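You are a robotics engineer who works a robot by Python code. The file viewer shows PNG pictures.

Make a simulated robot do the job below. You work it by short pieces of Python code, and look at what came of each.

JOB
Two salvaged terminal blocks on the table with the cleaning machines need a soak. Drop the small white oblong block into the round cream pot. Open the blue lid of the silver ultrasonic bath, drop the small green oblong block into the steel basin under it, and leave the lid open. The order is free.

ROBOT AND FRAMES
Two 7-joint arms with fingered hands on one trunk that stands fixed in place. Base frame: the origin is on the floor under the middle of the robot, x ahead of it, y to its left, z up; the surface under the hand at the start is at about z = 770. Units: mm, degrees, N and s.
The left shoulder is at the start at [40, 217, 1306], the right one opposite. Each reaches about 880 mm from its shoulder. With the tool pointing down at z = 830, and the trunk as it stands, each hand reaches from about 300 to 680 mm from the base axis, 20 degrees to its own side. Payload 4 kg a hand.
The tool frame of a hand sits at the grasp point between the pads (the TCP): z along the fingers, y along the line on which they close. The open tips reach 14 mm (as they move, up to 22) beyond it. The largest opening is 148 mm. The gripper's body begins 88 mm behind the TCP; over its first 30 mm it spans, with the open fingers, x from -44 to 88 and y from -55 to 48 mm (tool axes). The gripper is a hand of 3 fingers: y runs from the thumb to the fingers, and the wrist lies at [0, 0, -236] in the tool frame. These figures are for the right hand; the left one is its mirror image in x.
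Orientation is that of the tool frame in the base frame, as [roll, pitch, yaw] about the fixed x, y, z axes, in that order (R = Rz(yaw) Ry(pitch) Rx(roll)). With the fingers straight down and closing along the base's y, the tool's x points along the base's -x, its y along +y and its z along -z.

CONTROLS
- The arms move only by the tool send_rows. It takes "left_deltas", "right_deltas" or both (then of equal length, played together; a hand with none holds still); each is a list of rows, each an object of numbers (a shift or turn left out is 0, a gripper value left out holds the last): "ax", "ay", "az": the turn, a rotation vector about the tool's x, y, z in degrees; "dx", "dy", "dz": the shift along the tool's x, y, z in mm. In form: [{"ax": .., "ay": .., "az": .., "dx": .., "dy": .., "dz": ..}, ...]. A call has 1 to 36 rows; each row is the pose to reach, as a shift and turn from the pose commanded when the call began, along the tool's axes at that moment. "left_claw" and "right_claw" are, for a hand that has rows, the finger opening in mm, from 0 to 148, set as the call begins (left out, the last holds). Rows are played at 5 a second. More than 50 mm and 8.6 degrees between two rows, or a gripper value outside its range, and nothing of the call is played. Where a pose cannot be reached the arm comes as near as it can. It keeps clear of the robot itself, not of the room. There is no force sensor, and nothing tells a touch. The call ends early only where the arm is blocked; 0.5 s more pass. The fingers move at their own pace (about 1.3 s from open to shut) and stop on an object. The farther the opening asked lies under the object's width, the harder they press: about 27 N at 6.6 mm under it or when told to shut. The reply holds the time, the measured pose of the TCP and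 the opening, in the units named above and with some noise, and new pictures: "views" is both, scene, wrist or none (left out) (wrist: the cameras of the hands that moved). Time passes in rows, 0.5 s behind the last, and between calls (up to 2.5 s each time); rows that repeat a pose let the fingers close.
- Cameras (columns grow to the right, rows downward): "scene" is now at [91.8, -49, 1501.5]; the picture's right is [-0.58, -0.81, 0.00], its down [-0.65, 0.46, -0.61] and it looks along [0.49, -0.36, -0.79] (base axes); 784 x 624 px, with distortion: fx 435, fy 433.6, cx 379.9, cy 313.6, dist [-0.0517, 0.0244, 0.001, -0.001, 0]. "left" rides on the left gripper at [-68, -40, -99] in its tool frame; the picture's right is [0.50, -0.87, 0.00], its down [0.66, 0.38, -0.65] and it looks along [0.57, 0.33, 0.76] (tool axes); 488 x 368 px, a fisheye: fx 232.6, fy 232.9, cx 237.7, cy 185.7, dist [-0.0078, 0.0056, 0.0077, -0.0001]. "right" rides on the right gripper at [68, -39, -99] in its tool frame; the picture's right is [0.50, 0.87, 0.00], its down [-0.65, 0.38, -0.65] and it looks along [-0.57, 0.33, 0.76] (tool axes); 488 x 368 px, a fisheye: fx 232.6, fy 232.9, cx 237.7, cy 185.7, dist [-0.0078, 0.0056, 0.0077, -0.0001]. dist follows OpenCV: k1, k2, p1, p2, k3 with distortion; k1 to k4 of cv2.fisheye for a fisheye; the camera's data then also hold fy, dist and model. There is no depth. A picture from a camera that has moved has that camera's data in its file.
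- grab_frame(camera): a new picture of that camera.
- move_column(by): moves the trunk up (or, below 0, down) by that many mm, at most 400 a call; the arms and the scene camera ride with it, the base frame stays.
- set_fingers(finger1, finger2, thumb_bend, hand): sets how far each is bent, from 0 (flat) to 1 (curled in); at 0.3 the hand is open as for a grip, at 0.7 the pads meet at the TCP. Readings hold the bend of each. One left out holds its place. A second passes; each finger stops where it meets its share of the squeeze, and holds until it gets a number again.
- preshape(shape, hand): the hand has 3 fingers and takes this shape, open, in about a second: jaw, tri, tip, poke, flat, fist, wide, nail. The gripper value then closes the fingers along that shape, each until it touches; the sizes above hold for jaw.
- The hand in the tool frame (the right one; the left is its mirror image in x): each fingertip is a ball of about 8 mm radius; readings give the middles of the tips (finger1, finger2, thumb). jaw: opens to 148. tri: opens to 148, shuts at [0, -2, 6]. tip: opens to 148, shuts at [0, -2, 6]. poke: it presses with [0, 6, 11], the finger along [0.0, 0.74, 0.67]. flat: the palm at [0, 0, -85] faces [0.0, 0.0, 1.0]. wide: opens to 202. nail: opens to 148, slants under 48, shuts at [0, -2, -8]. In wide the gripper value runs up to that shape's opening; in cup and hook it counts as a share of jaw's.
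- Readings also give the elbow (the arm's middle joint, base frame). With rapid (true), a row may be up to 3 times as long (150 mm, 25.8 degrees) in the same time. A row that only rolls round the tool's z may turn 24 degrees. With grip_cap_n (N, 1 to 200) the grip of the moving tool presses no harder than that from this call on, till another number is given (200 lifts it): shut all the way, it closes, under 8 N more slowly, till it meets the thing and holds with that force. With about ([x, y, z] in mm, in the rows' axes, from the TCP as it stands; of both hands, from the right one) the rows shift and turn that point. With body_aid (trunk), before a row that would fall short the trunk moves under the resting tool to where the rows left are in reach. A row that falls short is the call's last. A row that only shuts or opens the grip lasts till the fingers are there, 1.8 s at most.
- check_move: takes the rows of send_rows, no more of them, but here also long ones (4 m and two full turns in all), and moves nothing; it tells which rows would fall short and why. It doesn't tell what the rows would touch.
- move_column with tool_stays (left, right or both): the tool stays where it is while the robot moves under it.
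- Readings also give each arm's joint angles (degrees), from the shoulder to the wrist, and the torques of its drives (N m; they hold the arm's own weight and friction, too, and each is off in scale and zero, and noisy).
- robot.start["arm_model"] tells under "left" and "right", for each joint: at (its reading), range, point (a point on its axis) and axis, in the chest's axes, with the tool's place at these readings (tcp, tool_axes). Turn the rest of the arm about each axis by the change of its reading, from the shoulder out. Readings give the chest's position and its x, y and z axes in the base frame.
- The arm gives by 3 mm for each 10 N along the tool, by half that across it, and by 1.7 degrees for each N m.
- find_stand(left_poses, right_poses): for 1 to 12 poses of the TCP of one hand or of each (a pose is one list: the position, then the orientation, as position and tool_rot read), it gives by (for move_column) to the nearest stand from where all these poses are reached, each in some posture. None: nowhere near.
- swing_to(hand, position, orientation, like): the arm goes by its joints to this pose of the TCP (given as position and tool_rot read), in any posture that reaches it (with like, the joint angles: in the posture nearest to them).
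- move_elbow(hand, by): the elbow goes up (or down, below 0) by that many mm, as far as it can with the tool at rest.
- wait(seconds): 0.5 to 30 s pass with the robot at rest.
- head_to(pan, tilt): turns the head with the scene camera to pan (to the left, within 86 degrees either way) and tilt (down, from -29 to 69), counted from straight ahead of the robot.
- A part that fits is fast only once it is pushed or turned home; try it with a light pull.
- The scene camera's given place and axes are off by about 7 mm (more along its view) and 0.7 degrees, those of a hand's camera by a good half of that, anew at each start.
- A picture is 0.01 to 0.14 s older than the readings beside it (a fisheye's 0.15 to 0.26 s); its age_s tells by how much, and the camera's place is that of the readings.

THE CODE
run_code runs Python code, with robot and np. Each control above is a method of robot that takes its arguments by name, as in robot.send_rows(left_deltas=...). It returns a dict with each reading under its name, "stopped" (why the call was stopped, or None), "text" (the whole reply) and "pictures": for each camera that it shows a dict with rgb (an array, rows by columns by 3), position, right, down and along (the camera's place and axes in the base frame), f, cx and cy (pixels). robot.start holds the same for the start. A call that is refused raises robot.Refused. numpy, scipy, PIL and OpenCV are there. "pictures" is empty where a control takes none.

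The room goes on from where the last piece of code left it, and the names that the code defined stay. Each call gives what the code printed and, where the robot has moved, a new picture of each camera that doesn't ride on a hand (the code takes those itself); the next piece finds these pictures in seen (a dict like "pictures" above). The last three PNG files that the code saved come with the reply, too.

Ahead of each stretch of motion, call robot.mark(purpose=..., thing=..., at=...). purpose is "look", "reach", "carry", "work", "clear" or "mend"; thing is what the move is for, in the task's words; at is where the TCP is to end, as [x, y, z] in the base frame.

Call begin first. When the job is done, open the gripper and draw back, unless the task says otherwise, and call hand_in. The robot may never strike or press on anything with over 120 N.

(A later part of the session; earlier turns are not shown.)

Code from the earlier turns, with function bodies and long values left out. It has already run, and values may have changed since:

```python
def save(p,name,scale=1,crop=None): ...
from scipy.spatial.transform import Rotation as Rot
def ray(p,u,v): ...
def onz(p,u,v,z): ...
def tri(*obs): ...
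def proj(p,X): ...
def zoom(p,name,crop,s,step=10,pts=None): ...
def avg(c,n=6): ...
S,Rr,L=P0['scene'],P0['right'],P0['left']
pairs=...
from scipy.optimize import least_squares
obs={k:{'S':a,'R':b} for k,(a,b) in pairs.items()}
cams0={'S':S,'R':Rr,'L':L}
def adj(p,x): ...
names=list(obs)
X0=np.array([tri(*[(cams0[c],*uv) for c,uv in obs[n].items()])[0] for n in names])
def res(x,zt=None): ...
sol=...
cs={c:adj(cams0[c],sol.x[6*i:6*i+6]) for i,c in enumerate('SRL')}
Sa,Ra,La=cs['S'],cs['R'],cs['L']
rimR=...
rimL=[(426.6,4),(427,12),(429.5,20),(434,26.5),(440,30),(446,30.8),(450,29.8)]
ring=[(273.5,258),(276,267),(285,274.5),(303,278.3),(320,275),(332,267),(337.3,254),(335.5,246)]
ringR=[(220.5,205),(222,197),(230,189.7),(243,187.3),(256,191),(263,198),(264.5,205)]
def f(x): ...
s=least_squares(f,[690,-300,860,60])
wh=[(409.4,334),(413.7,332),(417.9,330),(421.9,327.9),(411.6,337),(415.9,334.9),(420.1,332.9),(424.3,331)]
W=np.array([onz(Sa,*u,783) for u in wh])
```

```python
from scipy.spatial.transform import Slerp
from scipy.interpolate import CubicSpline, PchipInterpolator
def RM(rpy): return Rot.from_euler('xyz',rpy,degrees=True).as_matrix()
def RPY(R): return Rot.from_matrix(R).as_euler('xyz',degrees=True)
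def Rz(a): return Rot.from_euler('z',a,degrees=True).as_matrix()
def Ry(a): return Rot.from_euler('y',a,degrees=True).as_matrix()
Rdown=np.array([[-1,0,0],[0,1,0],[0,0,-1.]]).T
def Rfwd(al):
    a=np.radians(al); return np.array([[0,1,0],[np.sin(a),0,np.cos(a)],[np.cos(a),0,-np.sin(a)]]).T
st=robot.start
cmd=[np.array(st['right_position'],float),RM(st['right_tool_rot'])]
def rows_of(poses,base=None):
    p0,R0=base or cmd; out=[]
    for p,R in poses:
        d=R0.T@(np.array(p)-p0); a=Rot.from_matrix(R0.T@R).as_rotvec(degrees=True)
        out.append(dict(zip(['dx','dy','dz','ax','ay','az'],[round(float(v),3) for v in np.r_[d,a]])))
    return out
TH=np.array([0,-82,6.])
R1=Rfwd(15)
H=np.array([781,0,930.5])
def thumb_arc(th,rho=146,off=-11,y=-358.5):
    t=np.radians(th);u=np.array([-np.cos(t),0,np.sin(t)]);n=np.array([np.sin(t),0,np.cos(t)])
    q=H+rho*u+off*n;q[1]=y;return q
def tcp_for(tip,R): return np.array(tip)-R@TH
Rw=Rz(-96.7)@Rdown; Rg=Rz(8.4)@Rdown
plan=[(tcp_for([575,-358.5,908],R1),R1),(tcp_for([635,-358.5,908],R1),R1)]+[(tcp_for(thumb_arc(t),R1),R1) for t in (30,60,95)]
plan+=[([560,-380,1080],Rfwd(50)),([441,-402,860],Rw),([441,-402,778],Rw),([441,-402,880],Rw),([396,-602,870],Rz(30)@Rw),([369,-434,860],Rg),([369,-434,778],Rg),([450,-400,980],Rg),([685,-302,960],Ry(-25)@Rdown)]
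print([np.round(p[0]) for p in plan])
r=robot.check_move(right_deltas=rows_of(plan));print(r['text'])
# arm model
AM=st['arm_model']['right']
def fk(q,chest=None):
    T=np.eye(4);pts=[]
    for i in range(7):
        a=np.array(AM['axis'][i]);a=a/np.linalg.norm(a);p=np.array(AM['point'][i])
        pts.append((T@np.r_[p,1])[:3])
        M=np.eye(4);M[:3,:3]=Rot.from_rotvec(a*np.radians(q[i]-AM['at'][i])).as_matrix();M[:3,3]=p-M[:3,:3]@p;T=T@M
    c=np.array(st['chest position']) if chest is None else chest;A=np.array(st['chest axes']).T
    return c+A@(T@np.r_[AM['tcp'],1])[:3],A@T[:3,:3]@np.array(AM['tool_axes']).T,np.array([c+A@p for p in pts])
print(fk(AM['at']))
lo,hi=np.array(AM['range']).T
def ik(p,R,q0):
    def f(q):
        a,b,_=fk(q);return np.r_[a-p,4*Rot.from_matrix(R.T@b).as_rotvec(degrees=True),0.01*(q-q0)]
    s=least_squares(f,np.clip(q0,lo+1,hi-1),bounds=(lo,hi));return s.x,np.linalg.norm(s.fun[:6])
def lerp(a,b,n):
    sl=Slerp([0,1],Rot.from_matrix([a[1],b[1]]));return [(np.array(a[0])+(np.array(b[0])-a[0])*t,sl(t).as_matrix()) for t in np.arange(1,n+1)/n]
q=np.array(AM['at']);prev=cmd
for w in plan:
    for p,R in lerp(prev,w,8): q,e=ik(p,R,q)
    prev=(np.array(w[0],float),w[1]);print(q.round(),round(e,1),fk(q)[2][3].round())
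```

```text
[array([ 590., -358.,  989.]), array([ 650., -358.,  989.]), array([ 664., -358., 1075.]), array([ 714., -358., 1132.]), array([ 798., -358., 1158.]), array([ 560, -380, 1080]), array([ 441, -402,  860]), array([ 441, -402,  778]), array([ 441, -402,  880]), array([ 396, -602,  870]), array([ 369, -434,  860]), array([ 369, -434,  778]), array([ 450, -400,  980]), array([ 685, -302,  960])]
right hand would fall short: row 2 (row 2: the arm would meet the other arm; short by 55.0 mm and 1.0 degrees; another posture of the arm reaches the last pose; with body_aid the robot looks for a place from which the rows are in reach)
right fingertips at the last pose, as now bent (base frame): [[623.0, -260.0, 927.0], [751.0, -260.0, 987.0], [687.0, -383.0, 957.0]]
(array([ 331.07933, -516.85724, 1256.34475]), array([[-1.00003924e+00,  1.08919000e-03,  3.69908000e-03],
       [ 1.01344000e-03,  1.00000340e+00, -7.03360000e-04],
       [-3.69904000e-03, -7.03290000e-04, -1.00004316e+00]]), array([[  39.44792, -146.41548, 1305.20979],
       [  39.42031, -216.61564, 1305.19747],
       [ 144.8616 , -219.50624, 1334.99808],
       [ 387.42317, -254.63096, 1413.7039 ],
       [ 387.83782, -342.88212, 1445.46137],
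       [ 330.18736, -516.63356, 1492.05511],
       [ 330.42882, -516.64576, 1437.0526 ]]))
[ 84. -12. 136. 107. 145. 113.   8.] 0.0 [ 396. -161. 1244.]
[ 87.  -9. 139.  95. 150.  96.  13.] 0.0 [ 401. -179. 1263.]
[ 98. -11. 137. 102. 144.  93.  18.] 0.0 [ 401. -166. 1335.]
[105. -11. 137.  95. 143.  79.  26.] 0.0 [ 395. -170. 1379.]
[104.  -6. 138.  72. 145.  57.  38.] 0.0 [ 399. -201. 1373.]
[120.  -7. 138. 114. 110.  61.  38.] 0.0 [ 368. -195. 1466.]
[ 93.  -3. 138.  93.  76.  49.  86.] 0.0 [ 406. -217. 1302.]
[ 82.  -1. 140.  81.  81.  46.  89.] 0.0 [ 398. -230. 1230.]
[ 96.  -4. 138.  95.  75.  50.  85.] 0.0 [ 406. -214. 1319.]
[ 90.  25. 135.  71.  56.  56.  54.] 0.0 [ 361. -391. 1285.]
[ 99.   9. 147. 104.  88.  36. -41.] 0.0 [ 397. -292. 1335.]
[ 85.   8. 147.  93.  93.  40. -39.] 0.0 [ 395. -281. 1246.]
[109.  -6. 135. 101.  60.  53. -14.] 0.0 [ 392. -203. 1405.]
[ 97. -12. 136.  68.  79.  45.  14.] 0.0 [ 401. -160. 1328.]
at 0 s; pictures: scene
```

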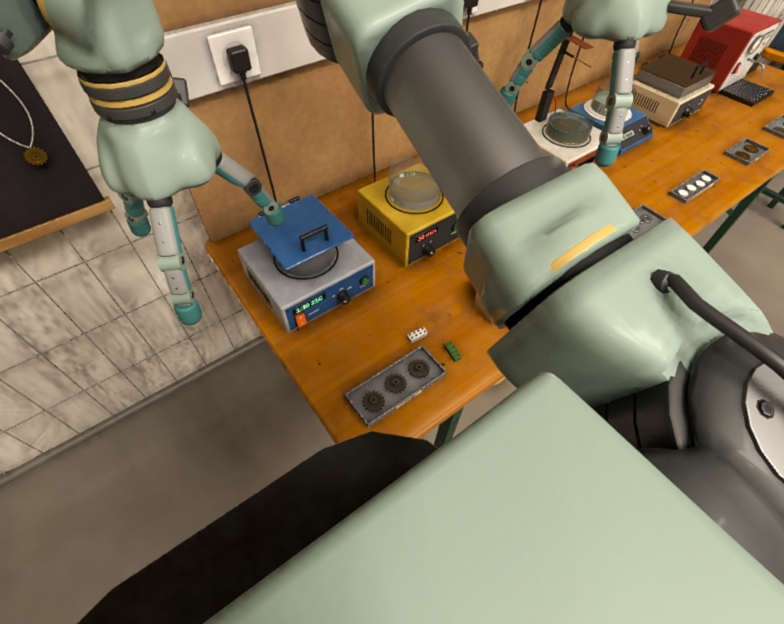

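```python
rng=np.random.default_rng(0)
def postures(p,R,n=40):
    out=[]
    for i in range(n):
        q0=rng.uniform(lo+10,hi-10)
        q,e=ik(np.array(p,float),R,q0)
        if e<1: out.append(q)
    out.sort(key=lambda q:(q[5]>0,q[2]))
    for q in out: print(q.round(),fk(q)[2][3].round())
postures(*plan[0])
for n in (1,2,5):
    print(n,robot.check_move(right_deltas=rows_of(lerp(cmd,plan[0],15)+plan[1:n]))['text'])
cmdL=[np.array(st['left_position'],float),RM(st['left_tool_rot'])]
for yl in (0,60,150):
    rr=rows_of(lerp(cmd,plan[0],15)+plan[1:])
    ll=rows_of(lerp(cmdL,([445,yl,1198],cmdL[1]),15),cmdL);ll=ll+[ll[-1]]*(len(rr)-15)
    print(yl,robot.check_move(right_deltas=rr,left_deltas=ll)['text'])
```

```text
[  68.   62. -112.  107.  -16.  -63.  140.] [ 217. -526. 1220.]
[ 42.  63. -77. 107. -16. -53. 120.] [ 174. -528. 1167.]
[ 38.  62. -72. 107. -16. -52. 117.] [ 167. -527. 1158.]
[ 13.  51. -32. 107.  -5. -41.  81.] [ 118. -490. 1074.]
[ 12.  50. -29. 107.  -4. -41.  78.] [ 115. -486. 1069.]
[  6.  41. -16. 107.   7. -39.  56.] [ 100. -450. 1029.]
[  5.  35.  -9. 107.  15. -39.  42.] [  94. -425. 1009.]
[  8.   5.  22. 107.  46. -55. -12.] [ 120. -262.  951.]
[ 27. -18.  56. 107.  55. -80. -43.] [ 217. -126.  997.]
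[ 37. -23.  70. 107.  56. -89. -51.] [ 258. -100. 1035.]
[  66.  -23.  110.  107.   50. -107.  -75.] [ 353. -100. 1156.]
[  90.   -4.  147.  107.   32. -113. -110.] [ 405. -205. 1280.]
[  90.   52. -147.  107.  125.   77.  -59.] [ 279. -493. 1280.]
[ 56.  63. -96. 107. 132.  58. -80.] [ 196. -529. 1195.]
[ 30.  61. -60. 107. 140.  49. -97.] [ 154. -522. 1138.]
[  10.   48.  -26.  107.  158.   40. -127.] [ 111. -480. 1060.]
[   7.    8.   19.  107. -164.   52.  144.] [ 114. -277.  952.]
[  15.   -6.   35.  107. -164.   65.  118.] [ 155. -196.  958.]
[  15.   -6.   35.  107. -164.   65.  118.] [ 155. -196.  958.]
[ 80. -16. 130. 107. 149. 112.  15.] [ 388. -141. 1223.]
[ 90.  -4. 147. 107. 138. 113.  -4.] [ 405. -206. 1280.]
[ 90.  -4. 147. 107. 138. 113.  -4.] [ 405. -206. 1280.]
1 every row is in reach
right fingertips at the last pose, as now bent (base frame): [[606.0, -286.0, 1029.0], [606.0, -428.0, 1029.0], [575.0, -358.0, 910.0]]
2 every row is in reach
right fingertips at the last pose, as now bent (base frame): [[666.0, -286.0, 1029.0], [666.0, -428.0, 1029.0], [635.0, -358.0, 910.0]]
5 every row is in reach
right fingertips at the last pose, as now bent (base frame): [[814.0, -286.0, 1198.0], [814.0, -428.0, 1199.0], [782.0, -357.0, 1080.0]]
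0 every row is in reach
left fingertips at the last pose, as now bent (base frame): [[514.0, 43.0, 1192.0], [372.0, 43.0, 1192.0], [443.0, -80.0, 1193.0]]
right fingertips at the last pose, as now bent (base frame): [[623.0, -260.0, 927.0], [751.0, -260.0, 987.0], [687.0, -383.0, 957.0]]
60 every row is in reach
left fingertips at the last pose, as now bent (base frame): [[514.0, 103.0, 1192.0], [372.0, 103.0, 1192.0], [443.0, -20.0, 1193.0]]
right fingertips at the last pose, as now bent (base frame): [[623.0, -260.0, 927.0], [751.0, -260.0, 987.0], [687.0, -383.0, 957.0]]
150 every row is in reach
left fingertips at the last pose, as now bent (base frame): [[514.0, 193.0, 1192.0], [372.0, 193.0, 1192.0], [444.0, 70.0, 1192.0]]
right fingertips at the last pose, as now bent (base frame): [[623.0, -260.0, 927.0], [751.0, -260.0, 987.0], [687.0, -383.0, 957.0]]
at 0 s; pictures: scene
```

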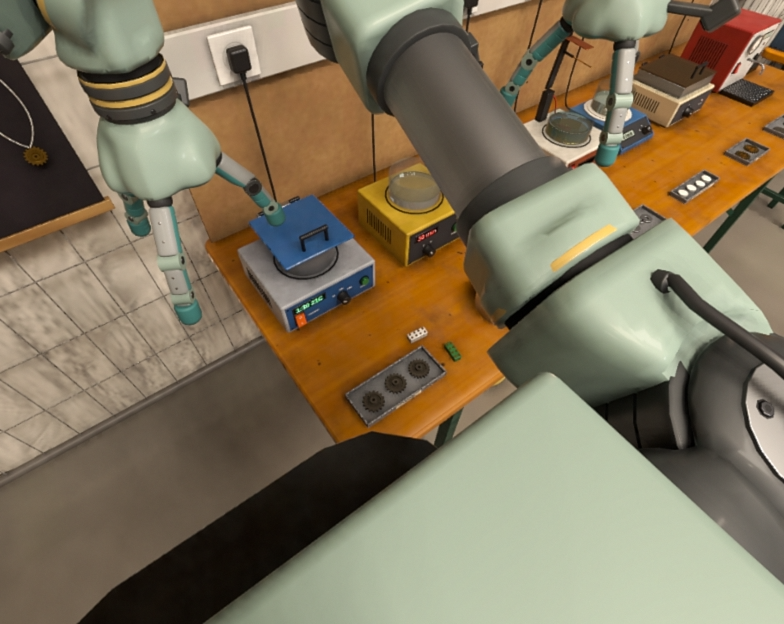

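```python
def path(way,base=None,vmax=45,wmax=8,ease=(True,True),nmin=2):
    """smooth path through waypoints [(p,R)...] from base; returns row poses"""
    way=[base or cmd]+[(np.array(p,float),R) for p,R in way]
    P=np.array([w[0] for w in way]);RR=Rot.from_matrix([w[1] for w in way])
    d=[max(np.linalg.norm(P[i+1]-P[i])/vmax,np.degrees((RR[i].inv()*RR[i+1]).magnitude())/wmax,1e-3) for i in range(len(P)-1)]
    s=np.r_[0,np.cumsum(d)];f=PchipInterpolator(s,P) if len(P)>2 else (lambda t:P[0]+(P[1]-P[0])*np.asarray(t)[...,None]/s[-1]);sl=Slerp(s,RR)
    n=max(nmin,int(np.ceil(s[-1])))
    while True:
        w=np.ones(n)
        if ease[0] and n>3: w[0]=.45;w[1]=.8
        if ease[1] and n>3: w[-1]=.35;w[-2]=.7
        t=np.clip(np.cumsum(w)/w.sum()*s[-1],0,s[-1]);pp=f(np.r_[0,t]);rr=sl(np.r_[0,t])
        if np.linalg.norm(np.diff(pp,axis=0),axis=1).max()<=min(49,vmax*1.1) and np.degrees((rr[:-1].inv()*rr[1:]).magnitude()).max()<=8.45: break
        n+=1
    return [(pp[i+1],rr[i+1].as_matrix()) for i in range(n)]
pre=(tcp_for([578,-358.5,910],R1),R1)
leg1=path([pre]);print(len(leg1))
print(robot.check_move(right_deltas=rows_of(leg1+plan[1:]))['text'])
for p,R in leg1: print(p.round(),[(p+R@np.array(t)).round() for t in ([71,41,6],[-71,41,6],[0,-82,6],[0,0,-236])])
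```

```text
15
every row is in reach
right fingertips at the last pose, as now bent (base frame): [[623.0, -260.0, 927.0], [751.0, -260.0, 987.0], [687.0, -383.0, 957.0]]
[ 346. -513. 1244.] [array([ 277., -469., 1237.]), array([ 419., -476., 1242.]), array([ 343., -595., 1235.]), array([ 338., -522., 1480.])]
[ 361. -504. 1228.] [array([ 297., -454., 1220.]), array([ 437., -472., 1233.]), array([ 352., -584., 1214.]), array([ 338., -525., 1462.])]
[ 381. -492. 1208.] [array([ 322., -435., 1200.]), array([ 458., -468., 1221.]), array([ 365., -570., 1187.]), array([ 337., -527., 1438.])]
[ 400. -480. 1189.] [array([ 348., -417., 1181.]), array([ 478., -465., 1209.]), array([ 379., -554., 1160.]), array([ 335., -527., 1411.])]
[ 419. -468. 1169.] [array([ 374., -399., 1162.]), array([ 497., -463., 1196.]), array([ 393., -537., 1133.]), array([ 332., -524., 1381.])]
[ 438. -456. 1149.] [array([ 401., -383., 1145.]), array([ 514., -460., 1182.]), array([ 409., -519., 1106.]), array([ 330., -518., 1349.])]
[ 458. -444. 1130.] [array([ 428., -367., 1128.]), array([ 529., -458., 1167.]), array([ 426., -500., 1080.]), array([ 328., -509., 1316.])]
[ 477. -431. 1110.] [array([ 455., -352., 1112.]), array([ 544., -456., 1151.]), array([ 444., -481., 1053.]), array([ 327., -496., 1280.])]
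[ 496. -419. 1090.] [array([ 482., -339., 1097.]), array([ 557., -454., 1134.]), array([ 463., -461., 1028.]), array([ 328., -481., 1244.])]
[ 515. -407. 1071.] [array([ 508., -326., 1083.]), array([ 569., -451., 1116.]), array([ 483., -441., 1003.]), array([ 330., -462., 1206.])]
[ 535. -395. 1051.] [array([ 534., -315., 1069.]), array([ 580., -447., 1096.]), array([ 505., -420.,  978.]), array([ 335., -440., 1168.])]
[ 554. -383. 1031.] [array([ 560., -305., 1056.]), array([ 590., -442., 1075.]), array([ 528., -400.,  955.]), array([ 342., -416., 1129.])]
[ 573. -371. 1011.] [array([ 585., -296., 1043.]), array([ 600., -437., 1053.]), array([ 552., -379.,  932.]), array([ 352., -389., 1091.])]
[ 587. -363.  998.] [array([ 602., -290., 1033.]), array([ 607., -432., 1037.]), array([ 569., -365.,  917.]), array([ 361., -369., 1065.])]
[ 593. -358.  991.] [array([ 610., -288., 1029.]), array([ 610., -430., 1029.]), array([ 578., -358.,  910.]), array([ 365., -358., 1052.])]
at 0 s; pictures: scene
```

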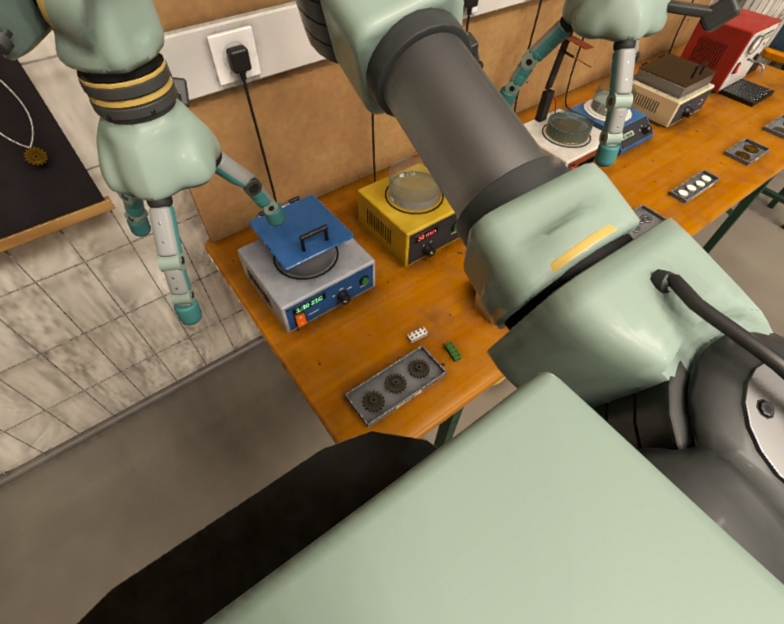

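```python
last=None
def go(poses,claw=None,**kw):
    global cmd,last
    a=dict(right_deltas=rows_of(poses),**kw)
    if claw is not None: a['right_claw']=claw
    r=robot.send_rows(**a); last=r
    cmd=[np.array(poses[-1][0],float),poses[-1][1]]
    print('stopped',r['stopped'],'| cmd',cmd[0].round(1),RPY(cmd[1]).round(1))
    print(r['text'])
    return r
pre=(tcp_for([578,-358.5,906],R1),R1)
robot.mark(purpose='reach',thing='blue lid of the silver ultrasonic bath',at=[round(float(v)) for v in pre[0]])
r=go(path([pre]))
W1=avg('right',4)
lidpts=lambda th:[H*[1,0,1]+[0,y,0]+a*np.array([-np.cos(np.radians(th)),0,np.sin(np.radians(th))])+b*np.array([np.sin(np.radians(th)),0,np.cos(np.radians(th))]) for a,b,y in [(165.5,0,-228),(165.5,0,-375.3),(8,0,-228),(8,0,-375.3),(146,35,-276.2),(146,35,-327.7)]]
zoom(W1,'a.png',(0,0,488,368),2,20,pts=lidpts(0)+[[597,-195,859],[596.3,-408.3,859]]+r['right_fingertips']@cmd[1].T.copy().tolist() if False else lidpts(0)+[[597,-195,859],[596.3,-408.3,859]])
```

```text
stopped None | cmd [ 593.4 -358.5  986.8] [105.  -0.  90.]
t: 5.0
left_position: [444.8, -89.5, 1198.2]
left_tool_rot: [180.0, -0.2, -179.8]
left_width: 148.0
left_shape: jaw
left_bend: [0.3, 0.3, 0.3]
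left_fingertips: [[-71.2, 40.4, 5.5], [71.1, 41.3, 6.6], [0.3, -82.2, 5.8]]
left_joint angles: [110.0, 0.0, -92.6, 85.2, -104.8, 108.4, -40.0]
left_joint torques: [16.76, 1.97, 5.51, -2.21, -0.08, 0.05, 0.07]
left_elbow: [381.9, 185.6, 1431.3]
right_position: [588.8, -358.1, 992.3]
right_tool_rot: [105.5, 0.6, 90.5]
right_width: 148.0
right_shape: jaw
right_bend: [0.3, 0.3, 0.3]
right_fingertips: [[70.7, 41.3, 6.1], [-71.1, 41.8, 5.7], [0.4, -82.5, 5.9]]
right_joint angles: [90.6, -4.7, 146.2, 109.3, 136.5, 115.1, -5.6]
right_joint torques: [19.1, -0.18, -3.73, 0.92, 0.43, 0.84, -0.09]
right_elbow: [407.2, -200.2, 1284.5]
right joints allow a turn about the tool's z of: [170.0, 0.0]
trunk travel left (down, up): [-475.0, 31.0]
chest position: [6.0, -1.7, 1305.8]
chest axes: [[1.0, 0.0, -0.0048], [0.0, 1.0, 0.001], [0.0048, -0.001, 1.0]]
head pan, tilt: [-35.7, 52.3]
at 5 s; pictures: scene, a.png
```

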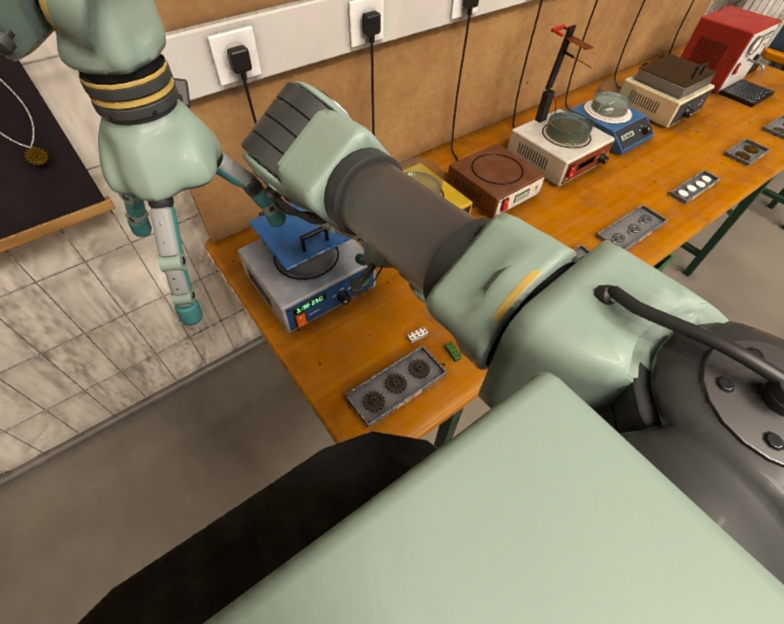

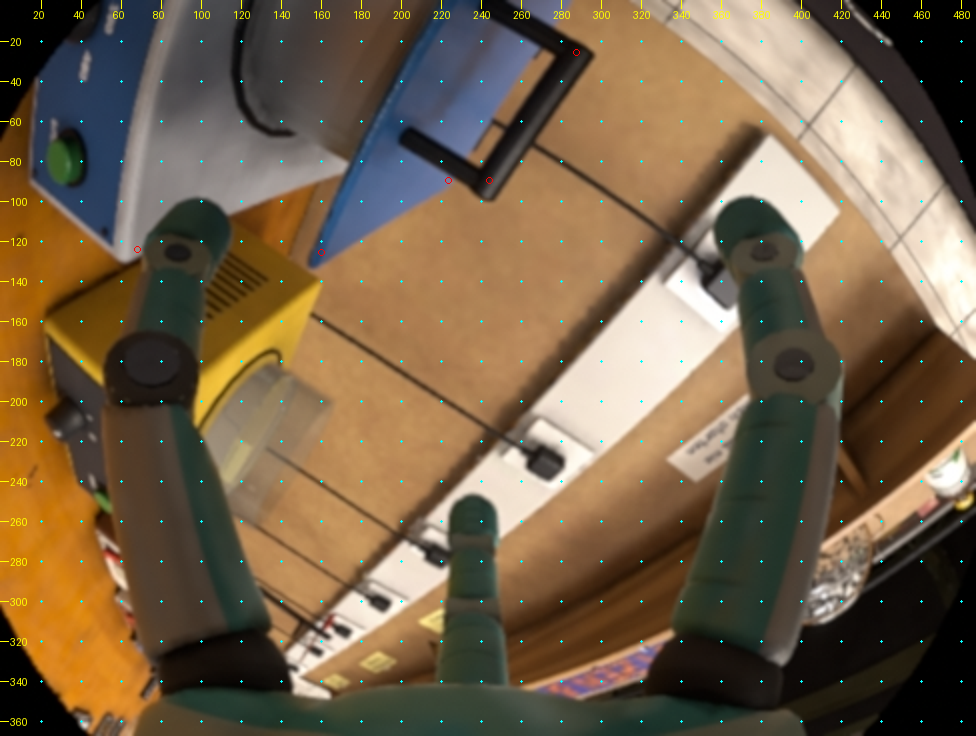

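```python
def state():
    r=robot.grab_frame(camera='right'); 
    print(r['text'][:1500] if 'right_position' not in r else (r['right_position'],r['right_tool_rot'],r['right_width'],r['right_joint angles']))
    return r
r=state(); print(r.keys())
print(robot.check_move(right_deltas=[{'dx':0}])['text'])
print(W1['position'],W1['along'], cmd[0]+cmd[1]@[68,-39,-99])
zoom(W1,'a.png',(40,0,310,170),4,10)
```

```text
taken
dict_keys(['stopped', 'text', 'taken', 'pictures'])
every row is in reach
right fingertips at the last pose, as now bent (base frame): [[607.0, -287.0, 1028.0], [608.0, -429.0, 1029.0], [575.0, -359.0, 910.0]]
[ 481.6 -291.1  979.5] [ 0.8232 -0.5551  0.1187] [ 487.70700718 -290.5         974.71081027]
at 5 s; pictures: scene, a.png
```

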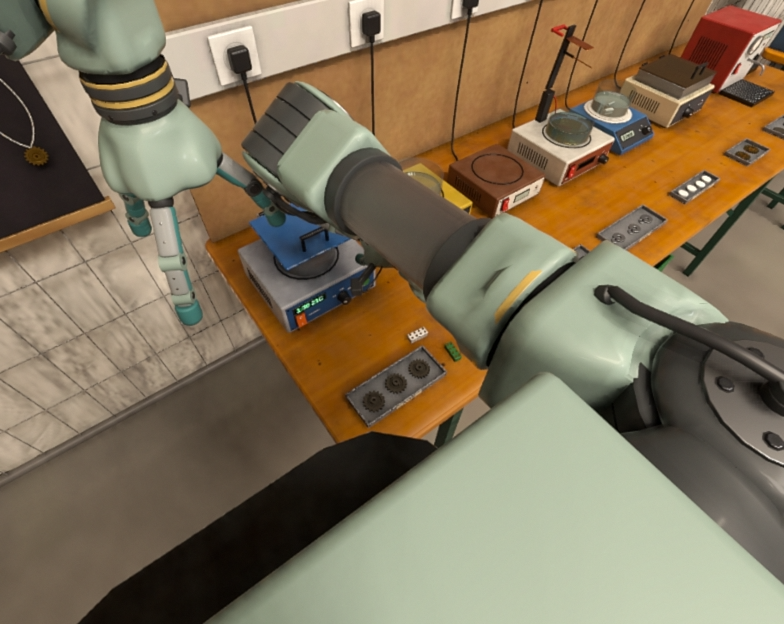

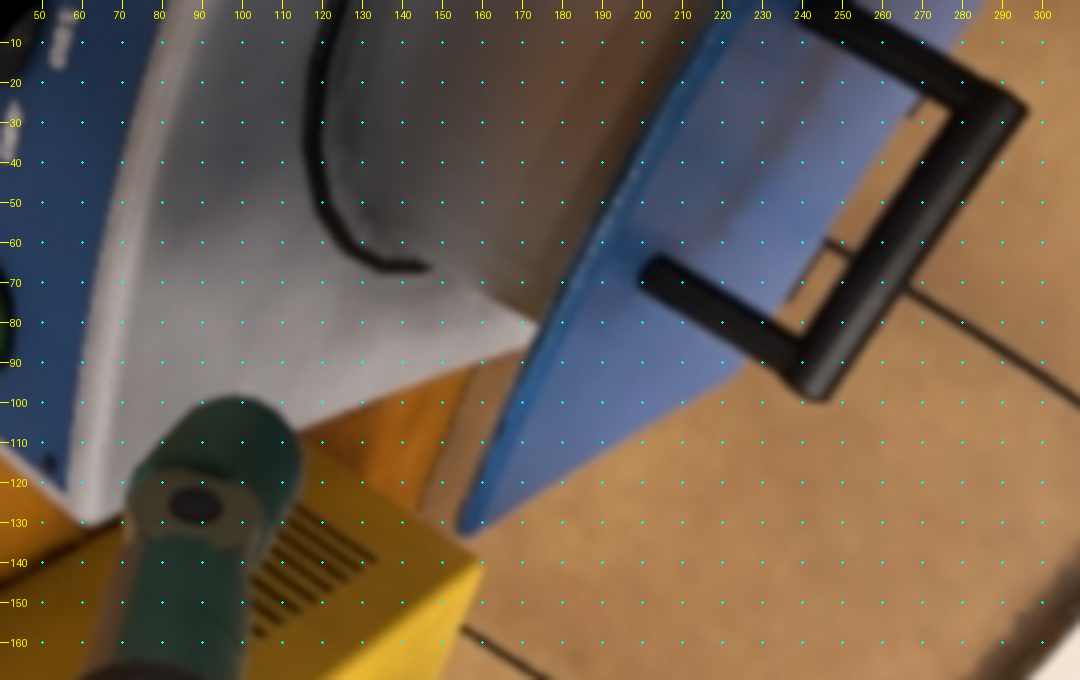

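```python
print('corner',onz(W1,157.5,132.5,931),'edge',onz(W1,190,58,931),onz(W1,219,5,931))
print('with scene',tri((W1,157,132),(Sa,353.5,235.5),(Ra,232.5,194.5)))
print('hR',tri((W1,243,94),(Sa,325.5,226),(Ra,245.5,216.5)),'hL',tri((W1,289,27),(Sa,301,237.5),(Ra,262.5,223)))
print('footR',tri((W1,203,67.5),(Sa,326.5,239),(Ra,245.5,207.5)))
print('BR',tri((W1,223,94),(Sa,311.5,194),(Ra,206.5,229)))
print('btn',tri((W1,30,80),(Sa,364.5,280.5),(Ra,236,161.5)))
for uv in [(150,68),(160,73.5),(172,80)]:
    o,d=ray(W1,*uv);n=np.array([-d[1],d[0]]);n/=np.linalg.norm(n);t=(np.array([691.2,-301.9])-o[:2])@d[:2]/(d[:2]@d[:2]);print('basin r',n@(np.array([691.2,-301.9])-o[:2]),(o+t*d).round())
print([ (onz(W1,*uv,860.5).round(),np.linalg.norm(onz(W1,*uv,860.5)[:2]-[691.2,-301.9]).round(1)) for uv in [(124,3),(117.5,30),(120,51),(128,62),(142,66)]])
print('thumb tip pred',proj(W1,np.array(last['right_position'])+RM(last['right_tool_rot'])@TH))
R2=R1
arc=[(tcp_for([600,-360,903],R1),R1),(tcp_for([625,-360,903],R1),R1),(tcp_for([636,-360,905],R1),R1)]+[(tcp_for(thumb_arc(t,y=-360),R1),R1) for t in (-3,4,12,21,30,39,48,57,66,73,78)]
print(robot.check_move(right_deltas=rows_of(arc))['text'],thumb_arc(78))
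```

```text
corner [ 614.00590537 -380.12455565  931.        ] edge [ 609.903527   -322.23381466  931.        ] [ 608.0616357  -287.30990132  931.        ]
with scene (array([ 613.5, -376.5,  931.4]), [2.6, 2.6, 0.2])
hR (array([ 633.8, -328.6,  966.6]), [1.7, 1.4, 0.3]) hL (array([ 634.9, -276.3,  966. ]), [0.5, 0.5, 0.5])
footR (array([ 634.6, -327.5,  933.9]), [2.0, 1.3, 0.8])
BR (array([ 769.7, -376.7,  932.8]), [3.1, 3.2, 0.8])
btn (array([ 586.7, -380.4,  821.6]), [5.8, 3.0, 3.5])
basin r 64.7663454266725 [ 668. -362.  877.]
basin r 64.58914603063906 [ 668. -362.  889.]
basin r 64.20026044881466 [ 668. -362.  903.]
[(array([ 620., -311.,  860.]), np.float64(71.3)), (array([ 625., -332.,  860.]), np.float64(72.6)), (array([ 638., -350.,  860.]), np.float64(72.3)), (array([ 655., -363.,  860.]), np.float64(70.7)), (array([ 681., -370.,  860.]), np.float64(68.6))]
thumb tip pred [[104.56195912 110.32300266]]
every row is in reach
right fingertips at the last pose, as now bent (base frame): [[770.0, -286.0, 1193.0], [771.0, -428.0, 1194.0], [738.0, -358.0, 1074.0]] [ 739.88526953 -358.5        1071.02252111]
at 5 s; pictures: scene
```

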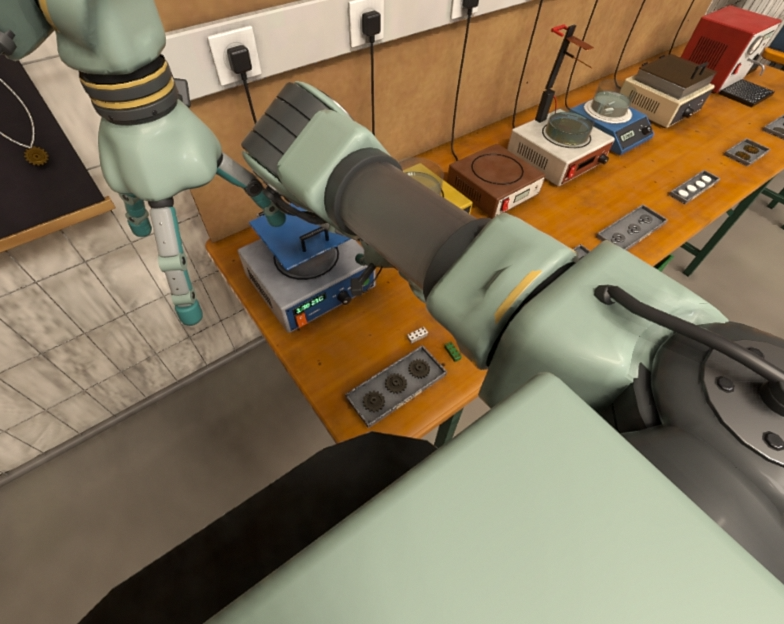

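```python
arc=[(tcp_for(q,R1),R1) for q in ([592,-360,903],[612,-361,902],[628,-361,903],[635,-361,909])]+[(tcp_for(thumb_arc(t,y=-361),R1),R1) for t in (0,5,12,20,29,38,47,56,64,71,75)]
robot.mark(purpose='work',thing='blue lid of the silver ultrasonic bath',at=[round(float(v)) for v in arc[-1][0]])
r=go(arc)
W2=avg('right',3)
zoom(W2,'a.png',(0,0,488,368),2,20,pts=lidpts(75))
```

```text
stopped None | cmd [ 748.  -361.  1149.4] [105.   0.  90.]
t: 5.6
left_position: [445.2, -89.7, 1198.1]
left_tool_rot: [180.0, -0.2, -179.8]
left_width: 148.0
left_shape: jaw
left_bend: [0.3, 0.3, 0.3]
left_fingertips: [[-71.2, 40.4, 5.5], [71.1, 41.3, 6.6], [0.3, -82.2, 5.8]]
left_joint angles: [110.0, 0.0, -92.6, 85.1, -104.8, 108.4, -40.0]
left_joint torques: [16.84, 1.94, 5.64, -1.85, -0.06, 0.03, 0.09]
left_elbow: [381.9, 185.6, 1431.3]
right_position: [597.7, -359.7, 991.1]
right_tool_rot: [105.3, 0.5, 90.6]
right_width: 148.0
right_shape: jaw
right_bend: [0.3, 0.3, 0.3]
right_fingertips: [[70.7, 41.3, 6.1], [-71.1, 41.8, 5.7], [0.4, -82.5, 5.9]]
right_joint angles: [90.7, -4.2, 146.8, 107.4, 137.7, 112.5, -4.8]
right_joint torques: [19.61, -0.27, -3.5, 0.08, 0.5, 0.68, -0.02]
right_elbow: [406.6, -206.0, 1285.0]
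right hand out of reach, approached as far as the arm can: row 1 (row 1: the arm would meet the other arm; short by 7.0 mm and 0.0 degrees)
right joints allow a turn about the tool's z of: [170.0, 0.0]
trunk travel left (down, up): [-475.0, 31.0]
chest position: [6.3, -1.9, 1305.7]
chest axes: [[1.0, 0.0, -0.0051], [0.0, 1.0, 0.0012], [0.0051, -0.0012, 1.0]]
head pan, tilt: [-35.7, 52.3]
at 6 s; pictures: scene, a.png
```

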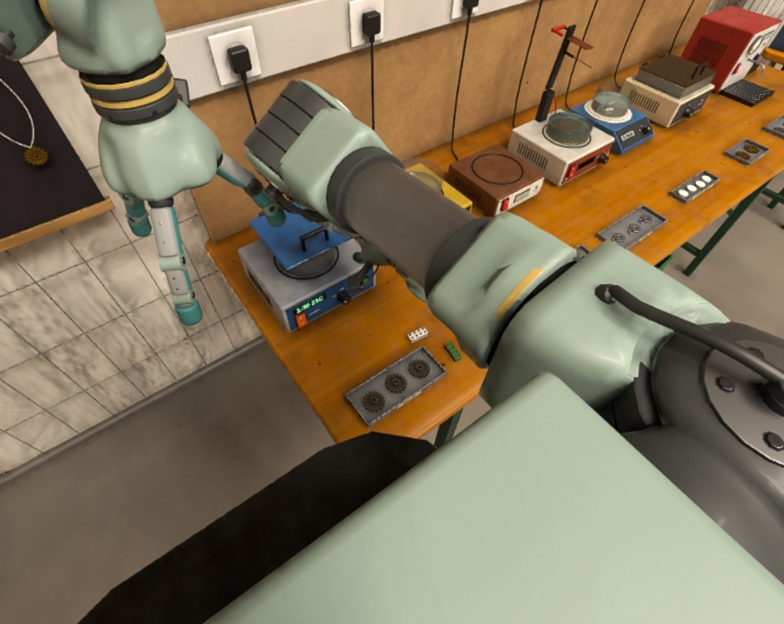

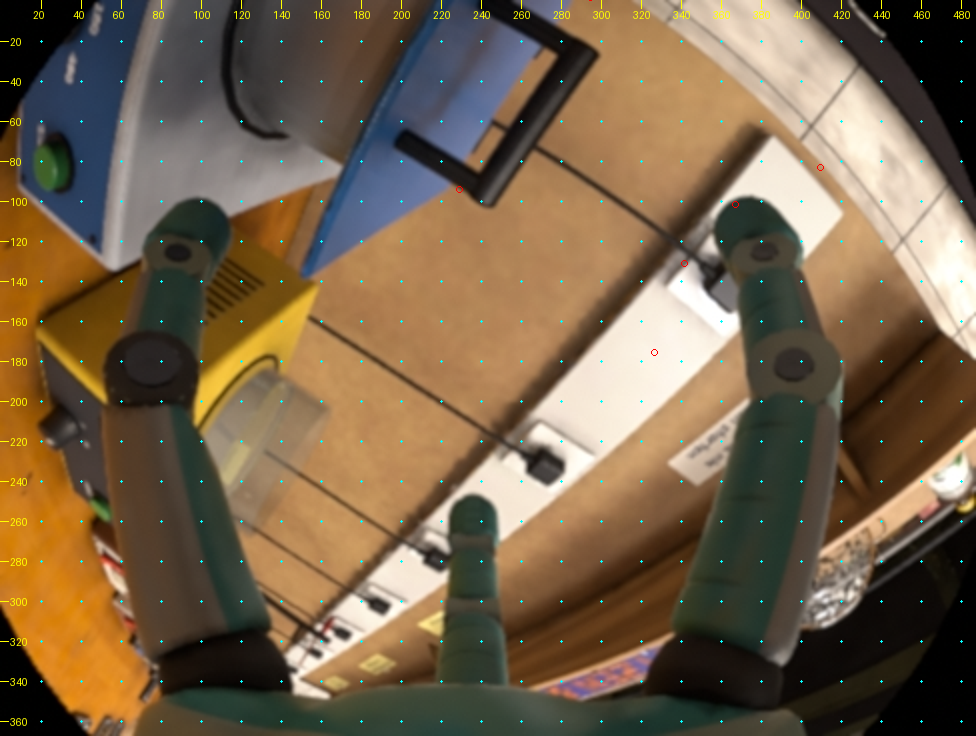

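```python
print(robot.check_move(right_deltas=[{'dx':0}])['text'])
cmd=[np.array([598.5,-360,990.]),R1]
arc=[(tcp_for(q,R1),R1) for q in ([583,-360,909],[585,-360,908],[596,-360,904],[614,-361,902],[628,-361,903],[635,-361,909])]+[(tcp_for(thumb_arc(t,y=-361),R1),R1) for t in (0,5,12,20,29,38,47,56,64,71,75)]
lp=[(cmdL[0]+[0,d,0],cmdL[1]) for d in (20,55,95,125,140)];lp+= [lp[-1]]*(len(arc)-len(lp))
ll=rows_of(lp,cmdL)
c=robot.check_move(right_deltas=rows_of(arc),left_deltas=ll);print(c['text'],c.keys())
def go(poses,claw=None,**kw):
    global cmd,last
    a=dict(right_deltas=rows_of(poses),**kw)
    if claw is not None: a['right_claw']=claw
    r=robot.send_rows(**a); last=r
    cmd=[np.array(poses[-1][0],float),poses[-1][1]]
    print('stopped',r['stopped'],'| cmd',cmd[0].round(1),RPY(cmd[1]).round(1))
    print('\n'.join(l for l in r['text'].split('\n') if not l.startswith(('left_','chest axes','head'))))
    return r
if 'every row' in c['text']:
    robot.mark(purpose='work',thing='blue lid of the silver ultrasonic bath',at=[round(float(v)) for v in arc[-1][0]])
    r=go(arc,left_deltas=ll)
    W2=avg('right',3)
    zoom(W2,'a.png',(0,0,488,368),2,20,pts=lidpts(75))
```

```text
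every row is in reach
right fingertips at the last pose, as now bent (base frame): [[615.0, -288.0, 1028.0], [616.0, -430.0, 1029.0], [583.0, -360.0, 909.0]]
every row is in reach
left fingertips at the last pose, as now bent (base frame): [[514.0, 93.0, 1193.0], [372.0, 93.0, 1193.0], [443.0, -30.0, 1193.0]]
right fingertips at the last pose, as now bent (base frame): [[765.0, -287.0, 1186.0], [766.0, -429.0, 1187.0], [733.0, -359.0, 1068.0]] dict_keys(['stopped', 'text', 'every row is in reach', 'left fingertips at the last pose, as now bent (base frame)', 'right fingertips at the last pose, as now bent (base frame)', 'pictures'])
stopped None | cmd [ 748.  -361.  1149.4] [105.   0.  90.]
t: 10.3
right_position: [750.1, -359.3, 1146.4]
right_tool_rot: [105.4, 0.6, 90.6]
right_width: 146.4
right_shape: jaw
right_bend: [0.3, 0.3, 0.31]
right_fingertips: [[70.7, 41.3, 6.1], [-71.1, 41.8, 5.7], [0.4, -82.5, 5.9]]
right_joint angles: [104.9, -10.7, 134.0, 88.6, 143.1, 72.3, 32.6]
right_joint torques: [21.15, 0.96, -5.26, -2.1, 0.62, 0.67, -0.09]
right_elbow: [396.5, -167.2, 1379.5]
left joints allow a turn about the tool's z of: [130.0, -250.0]
right joints allow a turn about the tool's z of: [150.0, -270.0]
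trunk travel left (down, up): [-475.0, 31.0]
chest position: [6.8, 0.1, 1306.2]
at 10 s; pictures: scene, a.png
```

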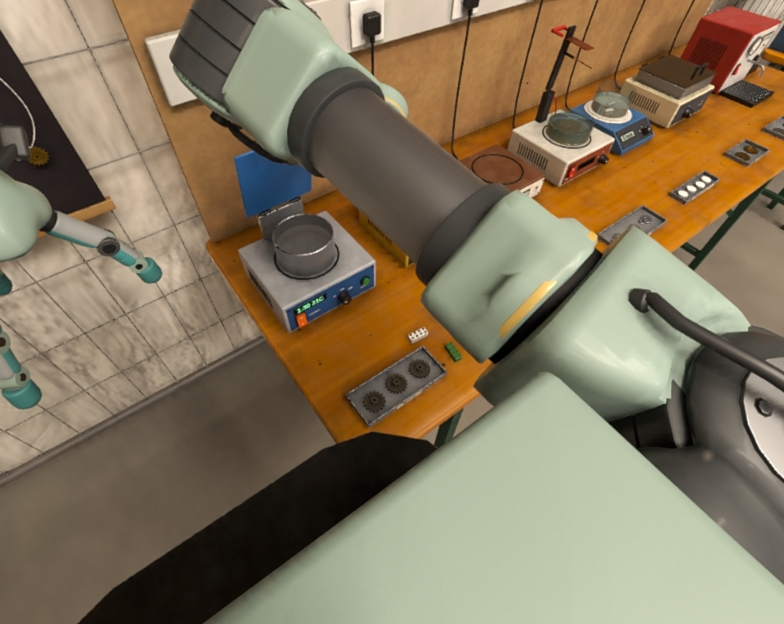

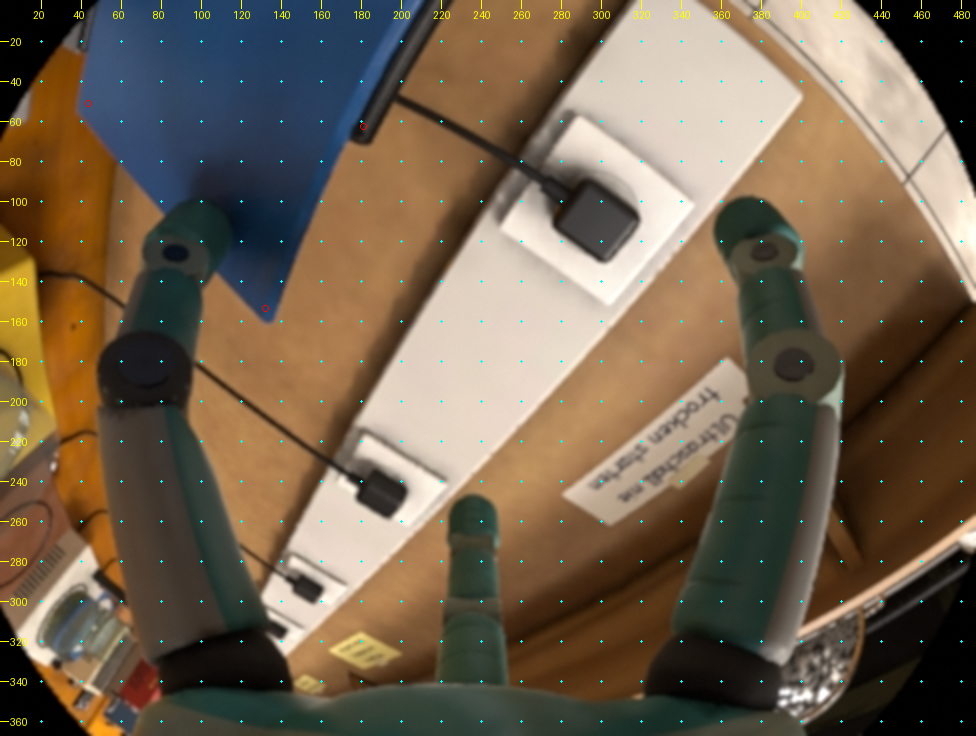

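```python
S2=avg('scene',4); S2a=adj(S2,sol.x[:6])
print(S2['position'],S['position'],S2['along'],S['along'])
body=[[597.5,-194.9,859],[596.3,-408.3,859],[597.4,-408,778],[597.5,-195,777.6],[791.8,-193.5,859]]
zoom(S2a,'a.png',(215,130,395,340),5,10,pts=lidpts(75)+body)
zoom(W2,'b.png',(20,0,240,220),4,10,pts=lidpts(75)+lidpts(70)+lidpts(80))
```

```text
[  92.6  -46.9 1502.7] [  91.8  -49.  1501.5] [ 0.4926 -0.3562 -0.794 ] [ 0.4929 -0.3553 -0.7942]
at 10 s; pictures: a.png, b.png
```

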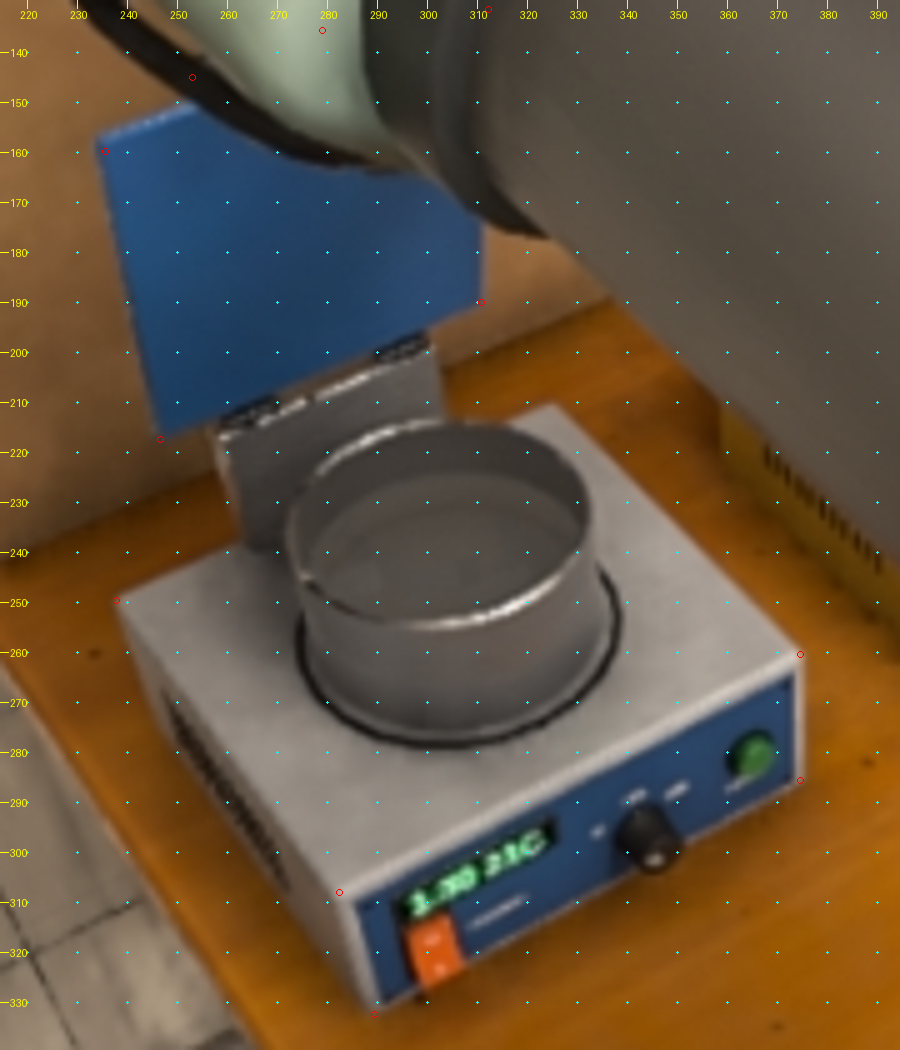

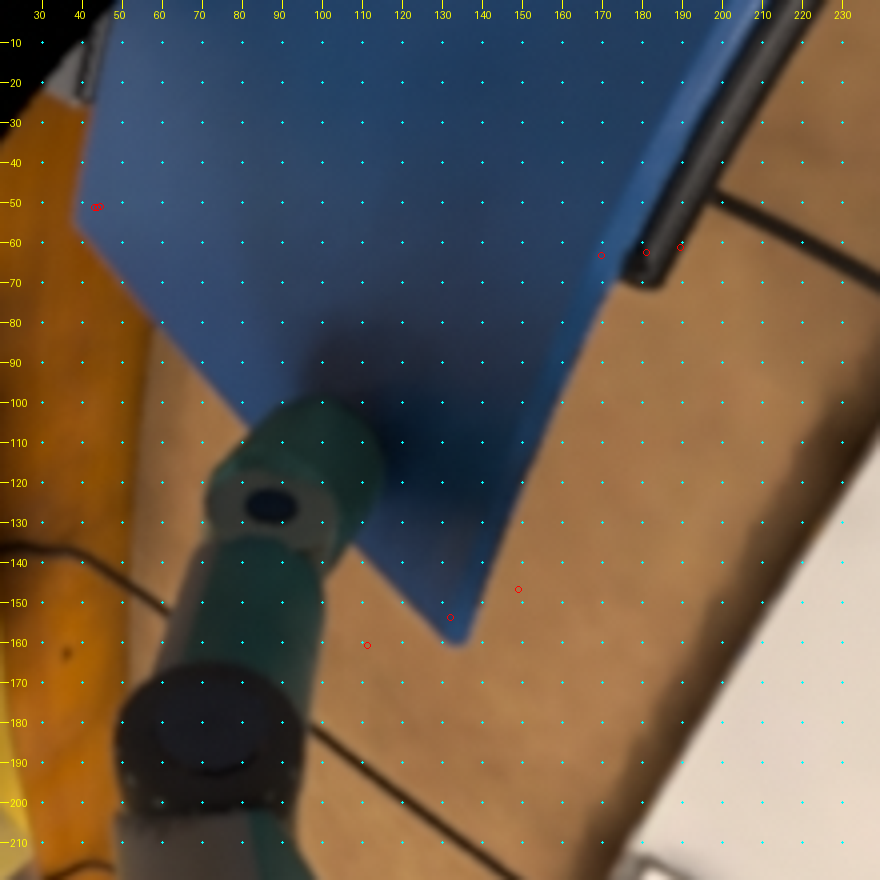

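```python
arc=[(tcp_for(thumb_arc(t,y=-361),R1),R1) for t in (78,82,86,89,92,94)]
robot.mark(purpose='work',thing='blue lid of the silver ultrasonic bath',at=[round(float(v)) for v in arc[-1][0]])
r=go(arc)
W3=avg('right',3);S3=adj(avg('scene',3),sol.x[:6])
zoom(W3,'a.png',(0,0,488,368),2,20,pts=lidpts(95)+lidpts(105))
zoom(S3,'b.png',(215,110,395,340),4,10,pts=lidpts(95)+lidpts(105)+body)
```

```text
stopped None | cmd [ 795.6 -361.  1157.7] [105.   0.  90.]
t: 12.0
right_position: [795.1, -357.6, 1155.1]
right_tool_rot: [105.4, 0.6, 90.6]
right_width: 148.1
right_shape: jaw
right_bend: [0.3, 0.3, 0.3]
right_fingertips: [[70.7, 41.3, 6.1], [-71.1, 41.8, 5.7], [-0.5, -82.1, 6.8]]
right_joint angles: [102.2, -9.1, 131.2, 75.4, 144.5, 61.3, 42.4]
right_joint torques: [22.39, 0.37, -4.96, -2.88, 0.66, 0.6, -0.12]
right_elbow: [399.7, -182.4, 1364.8]
right joints allow a turn about the tool's z of: [140.0, -270.0]
trunk travel left (down, up): [-475.0, 31.0]
chest position: [7.1, 0.1, 1305.5]
at 12 s; pictures: scene, a.png, b.png
```

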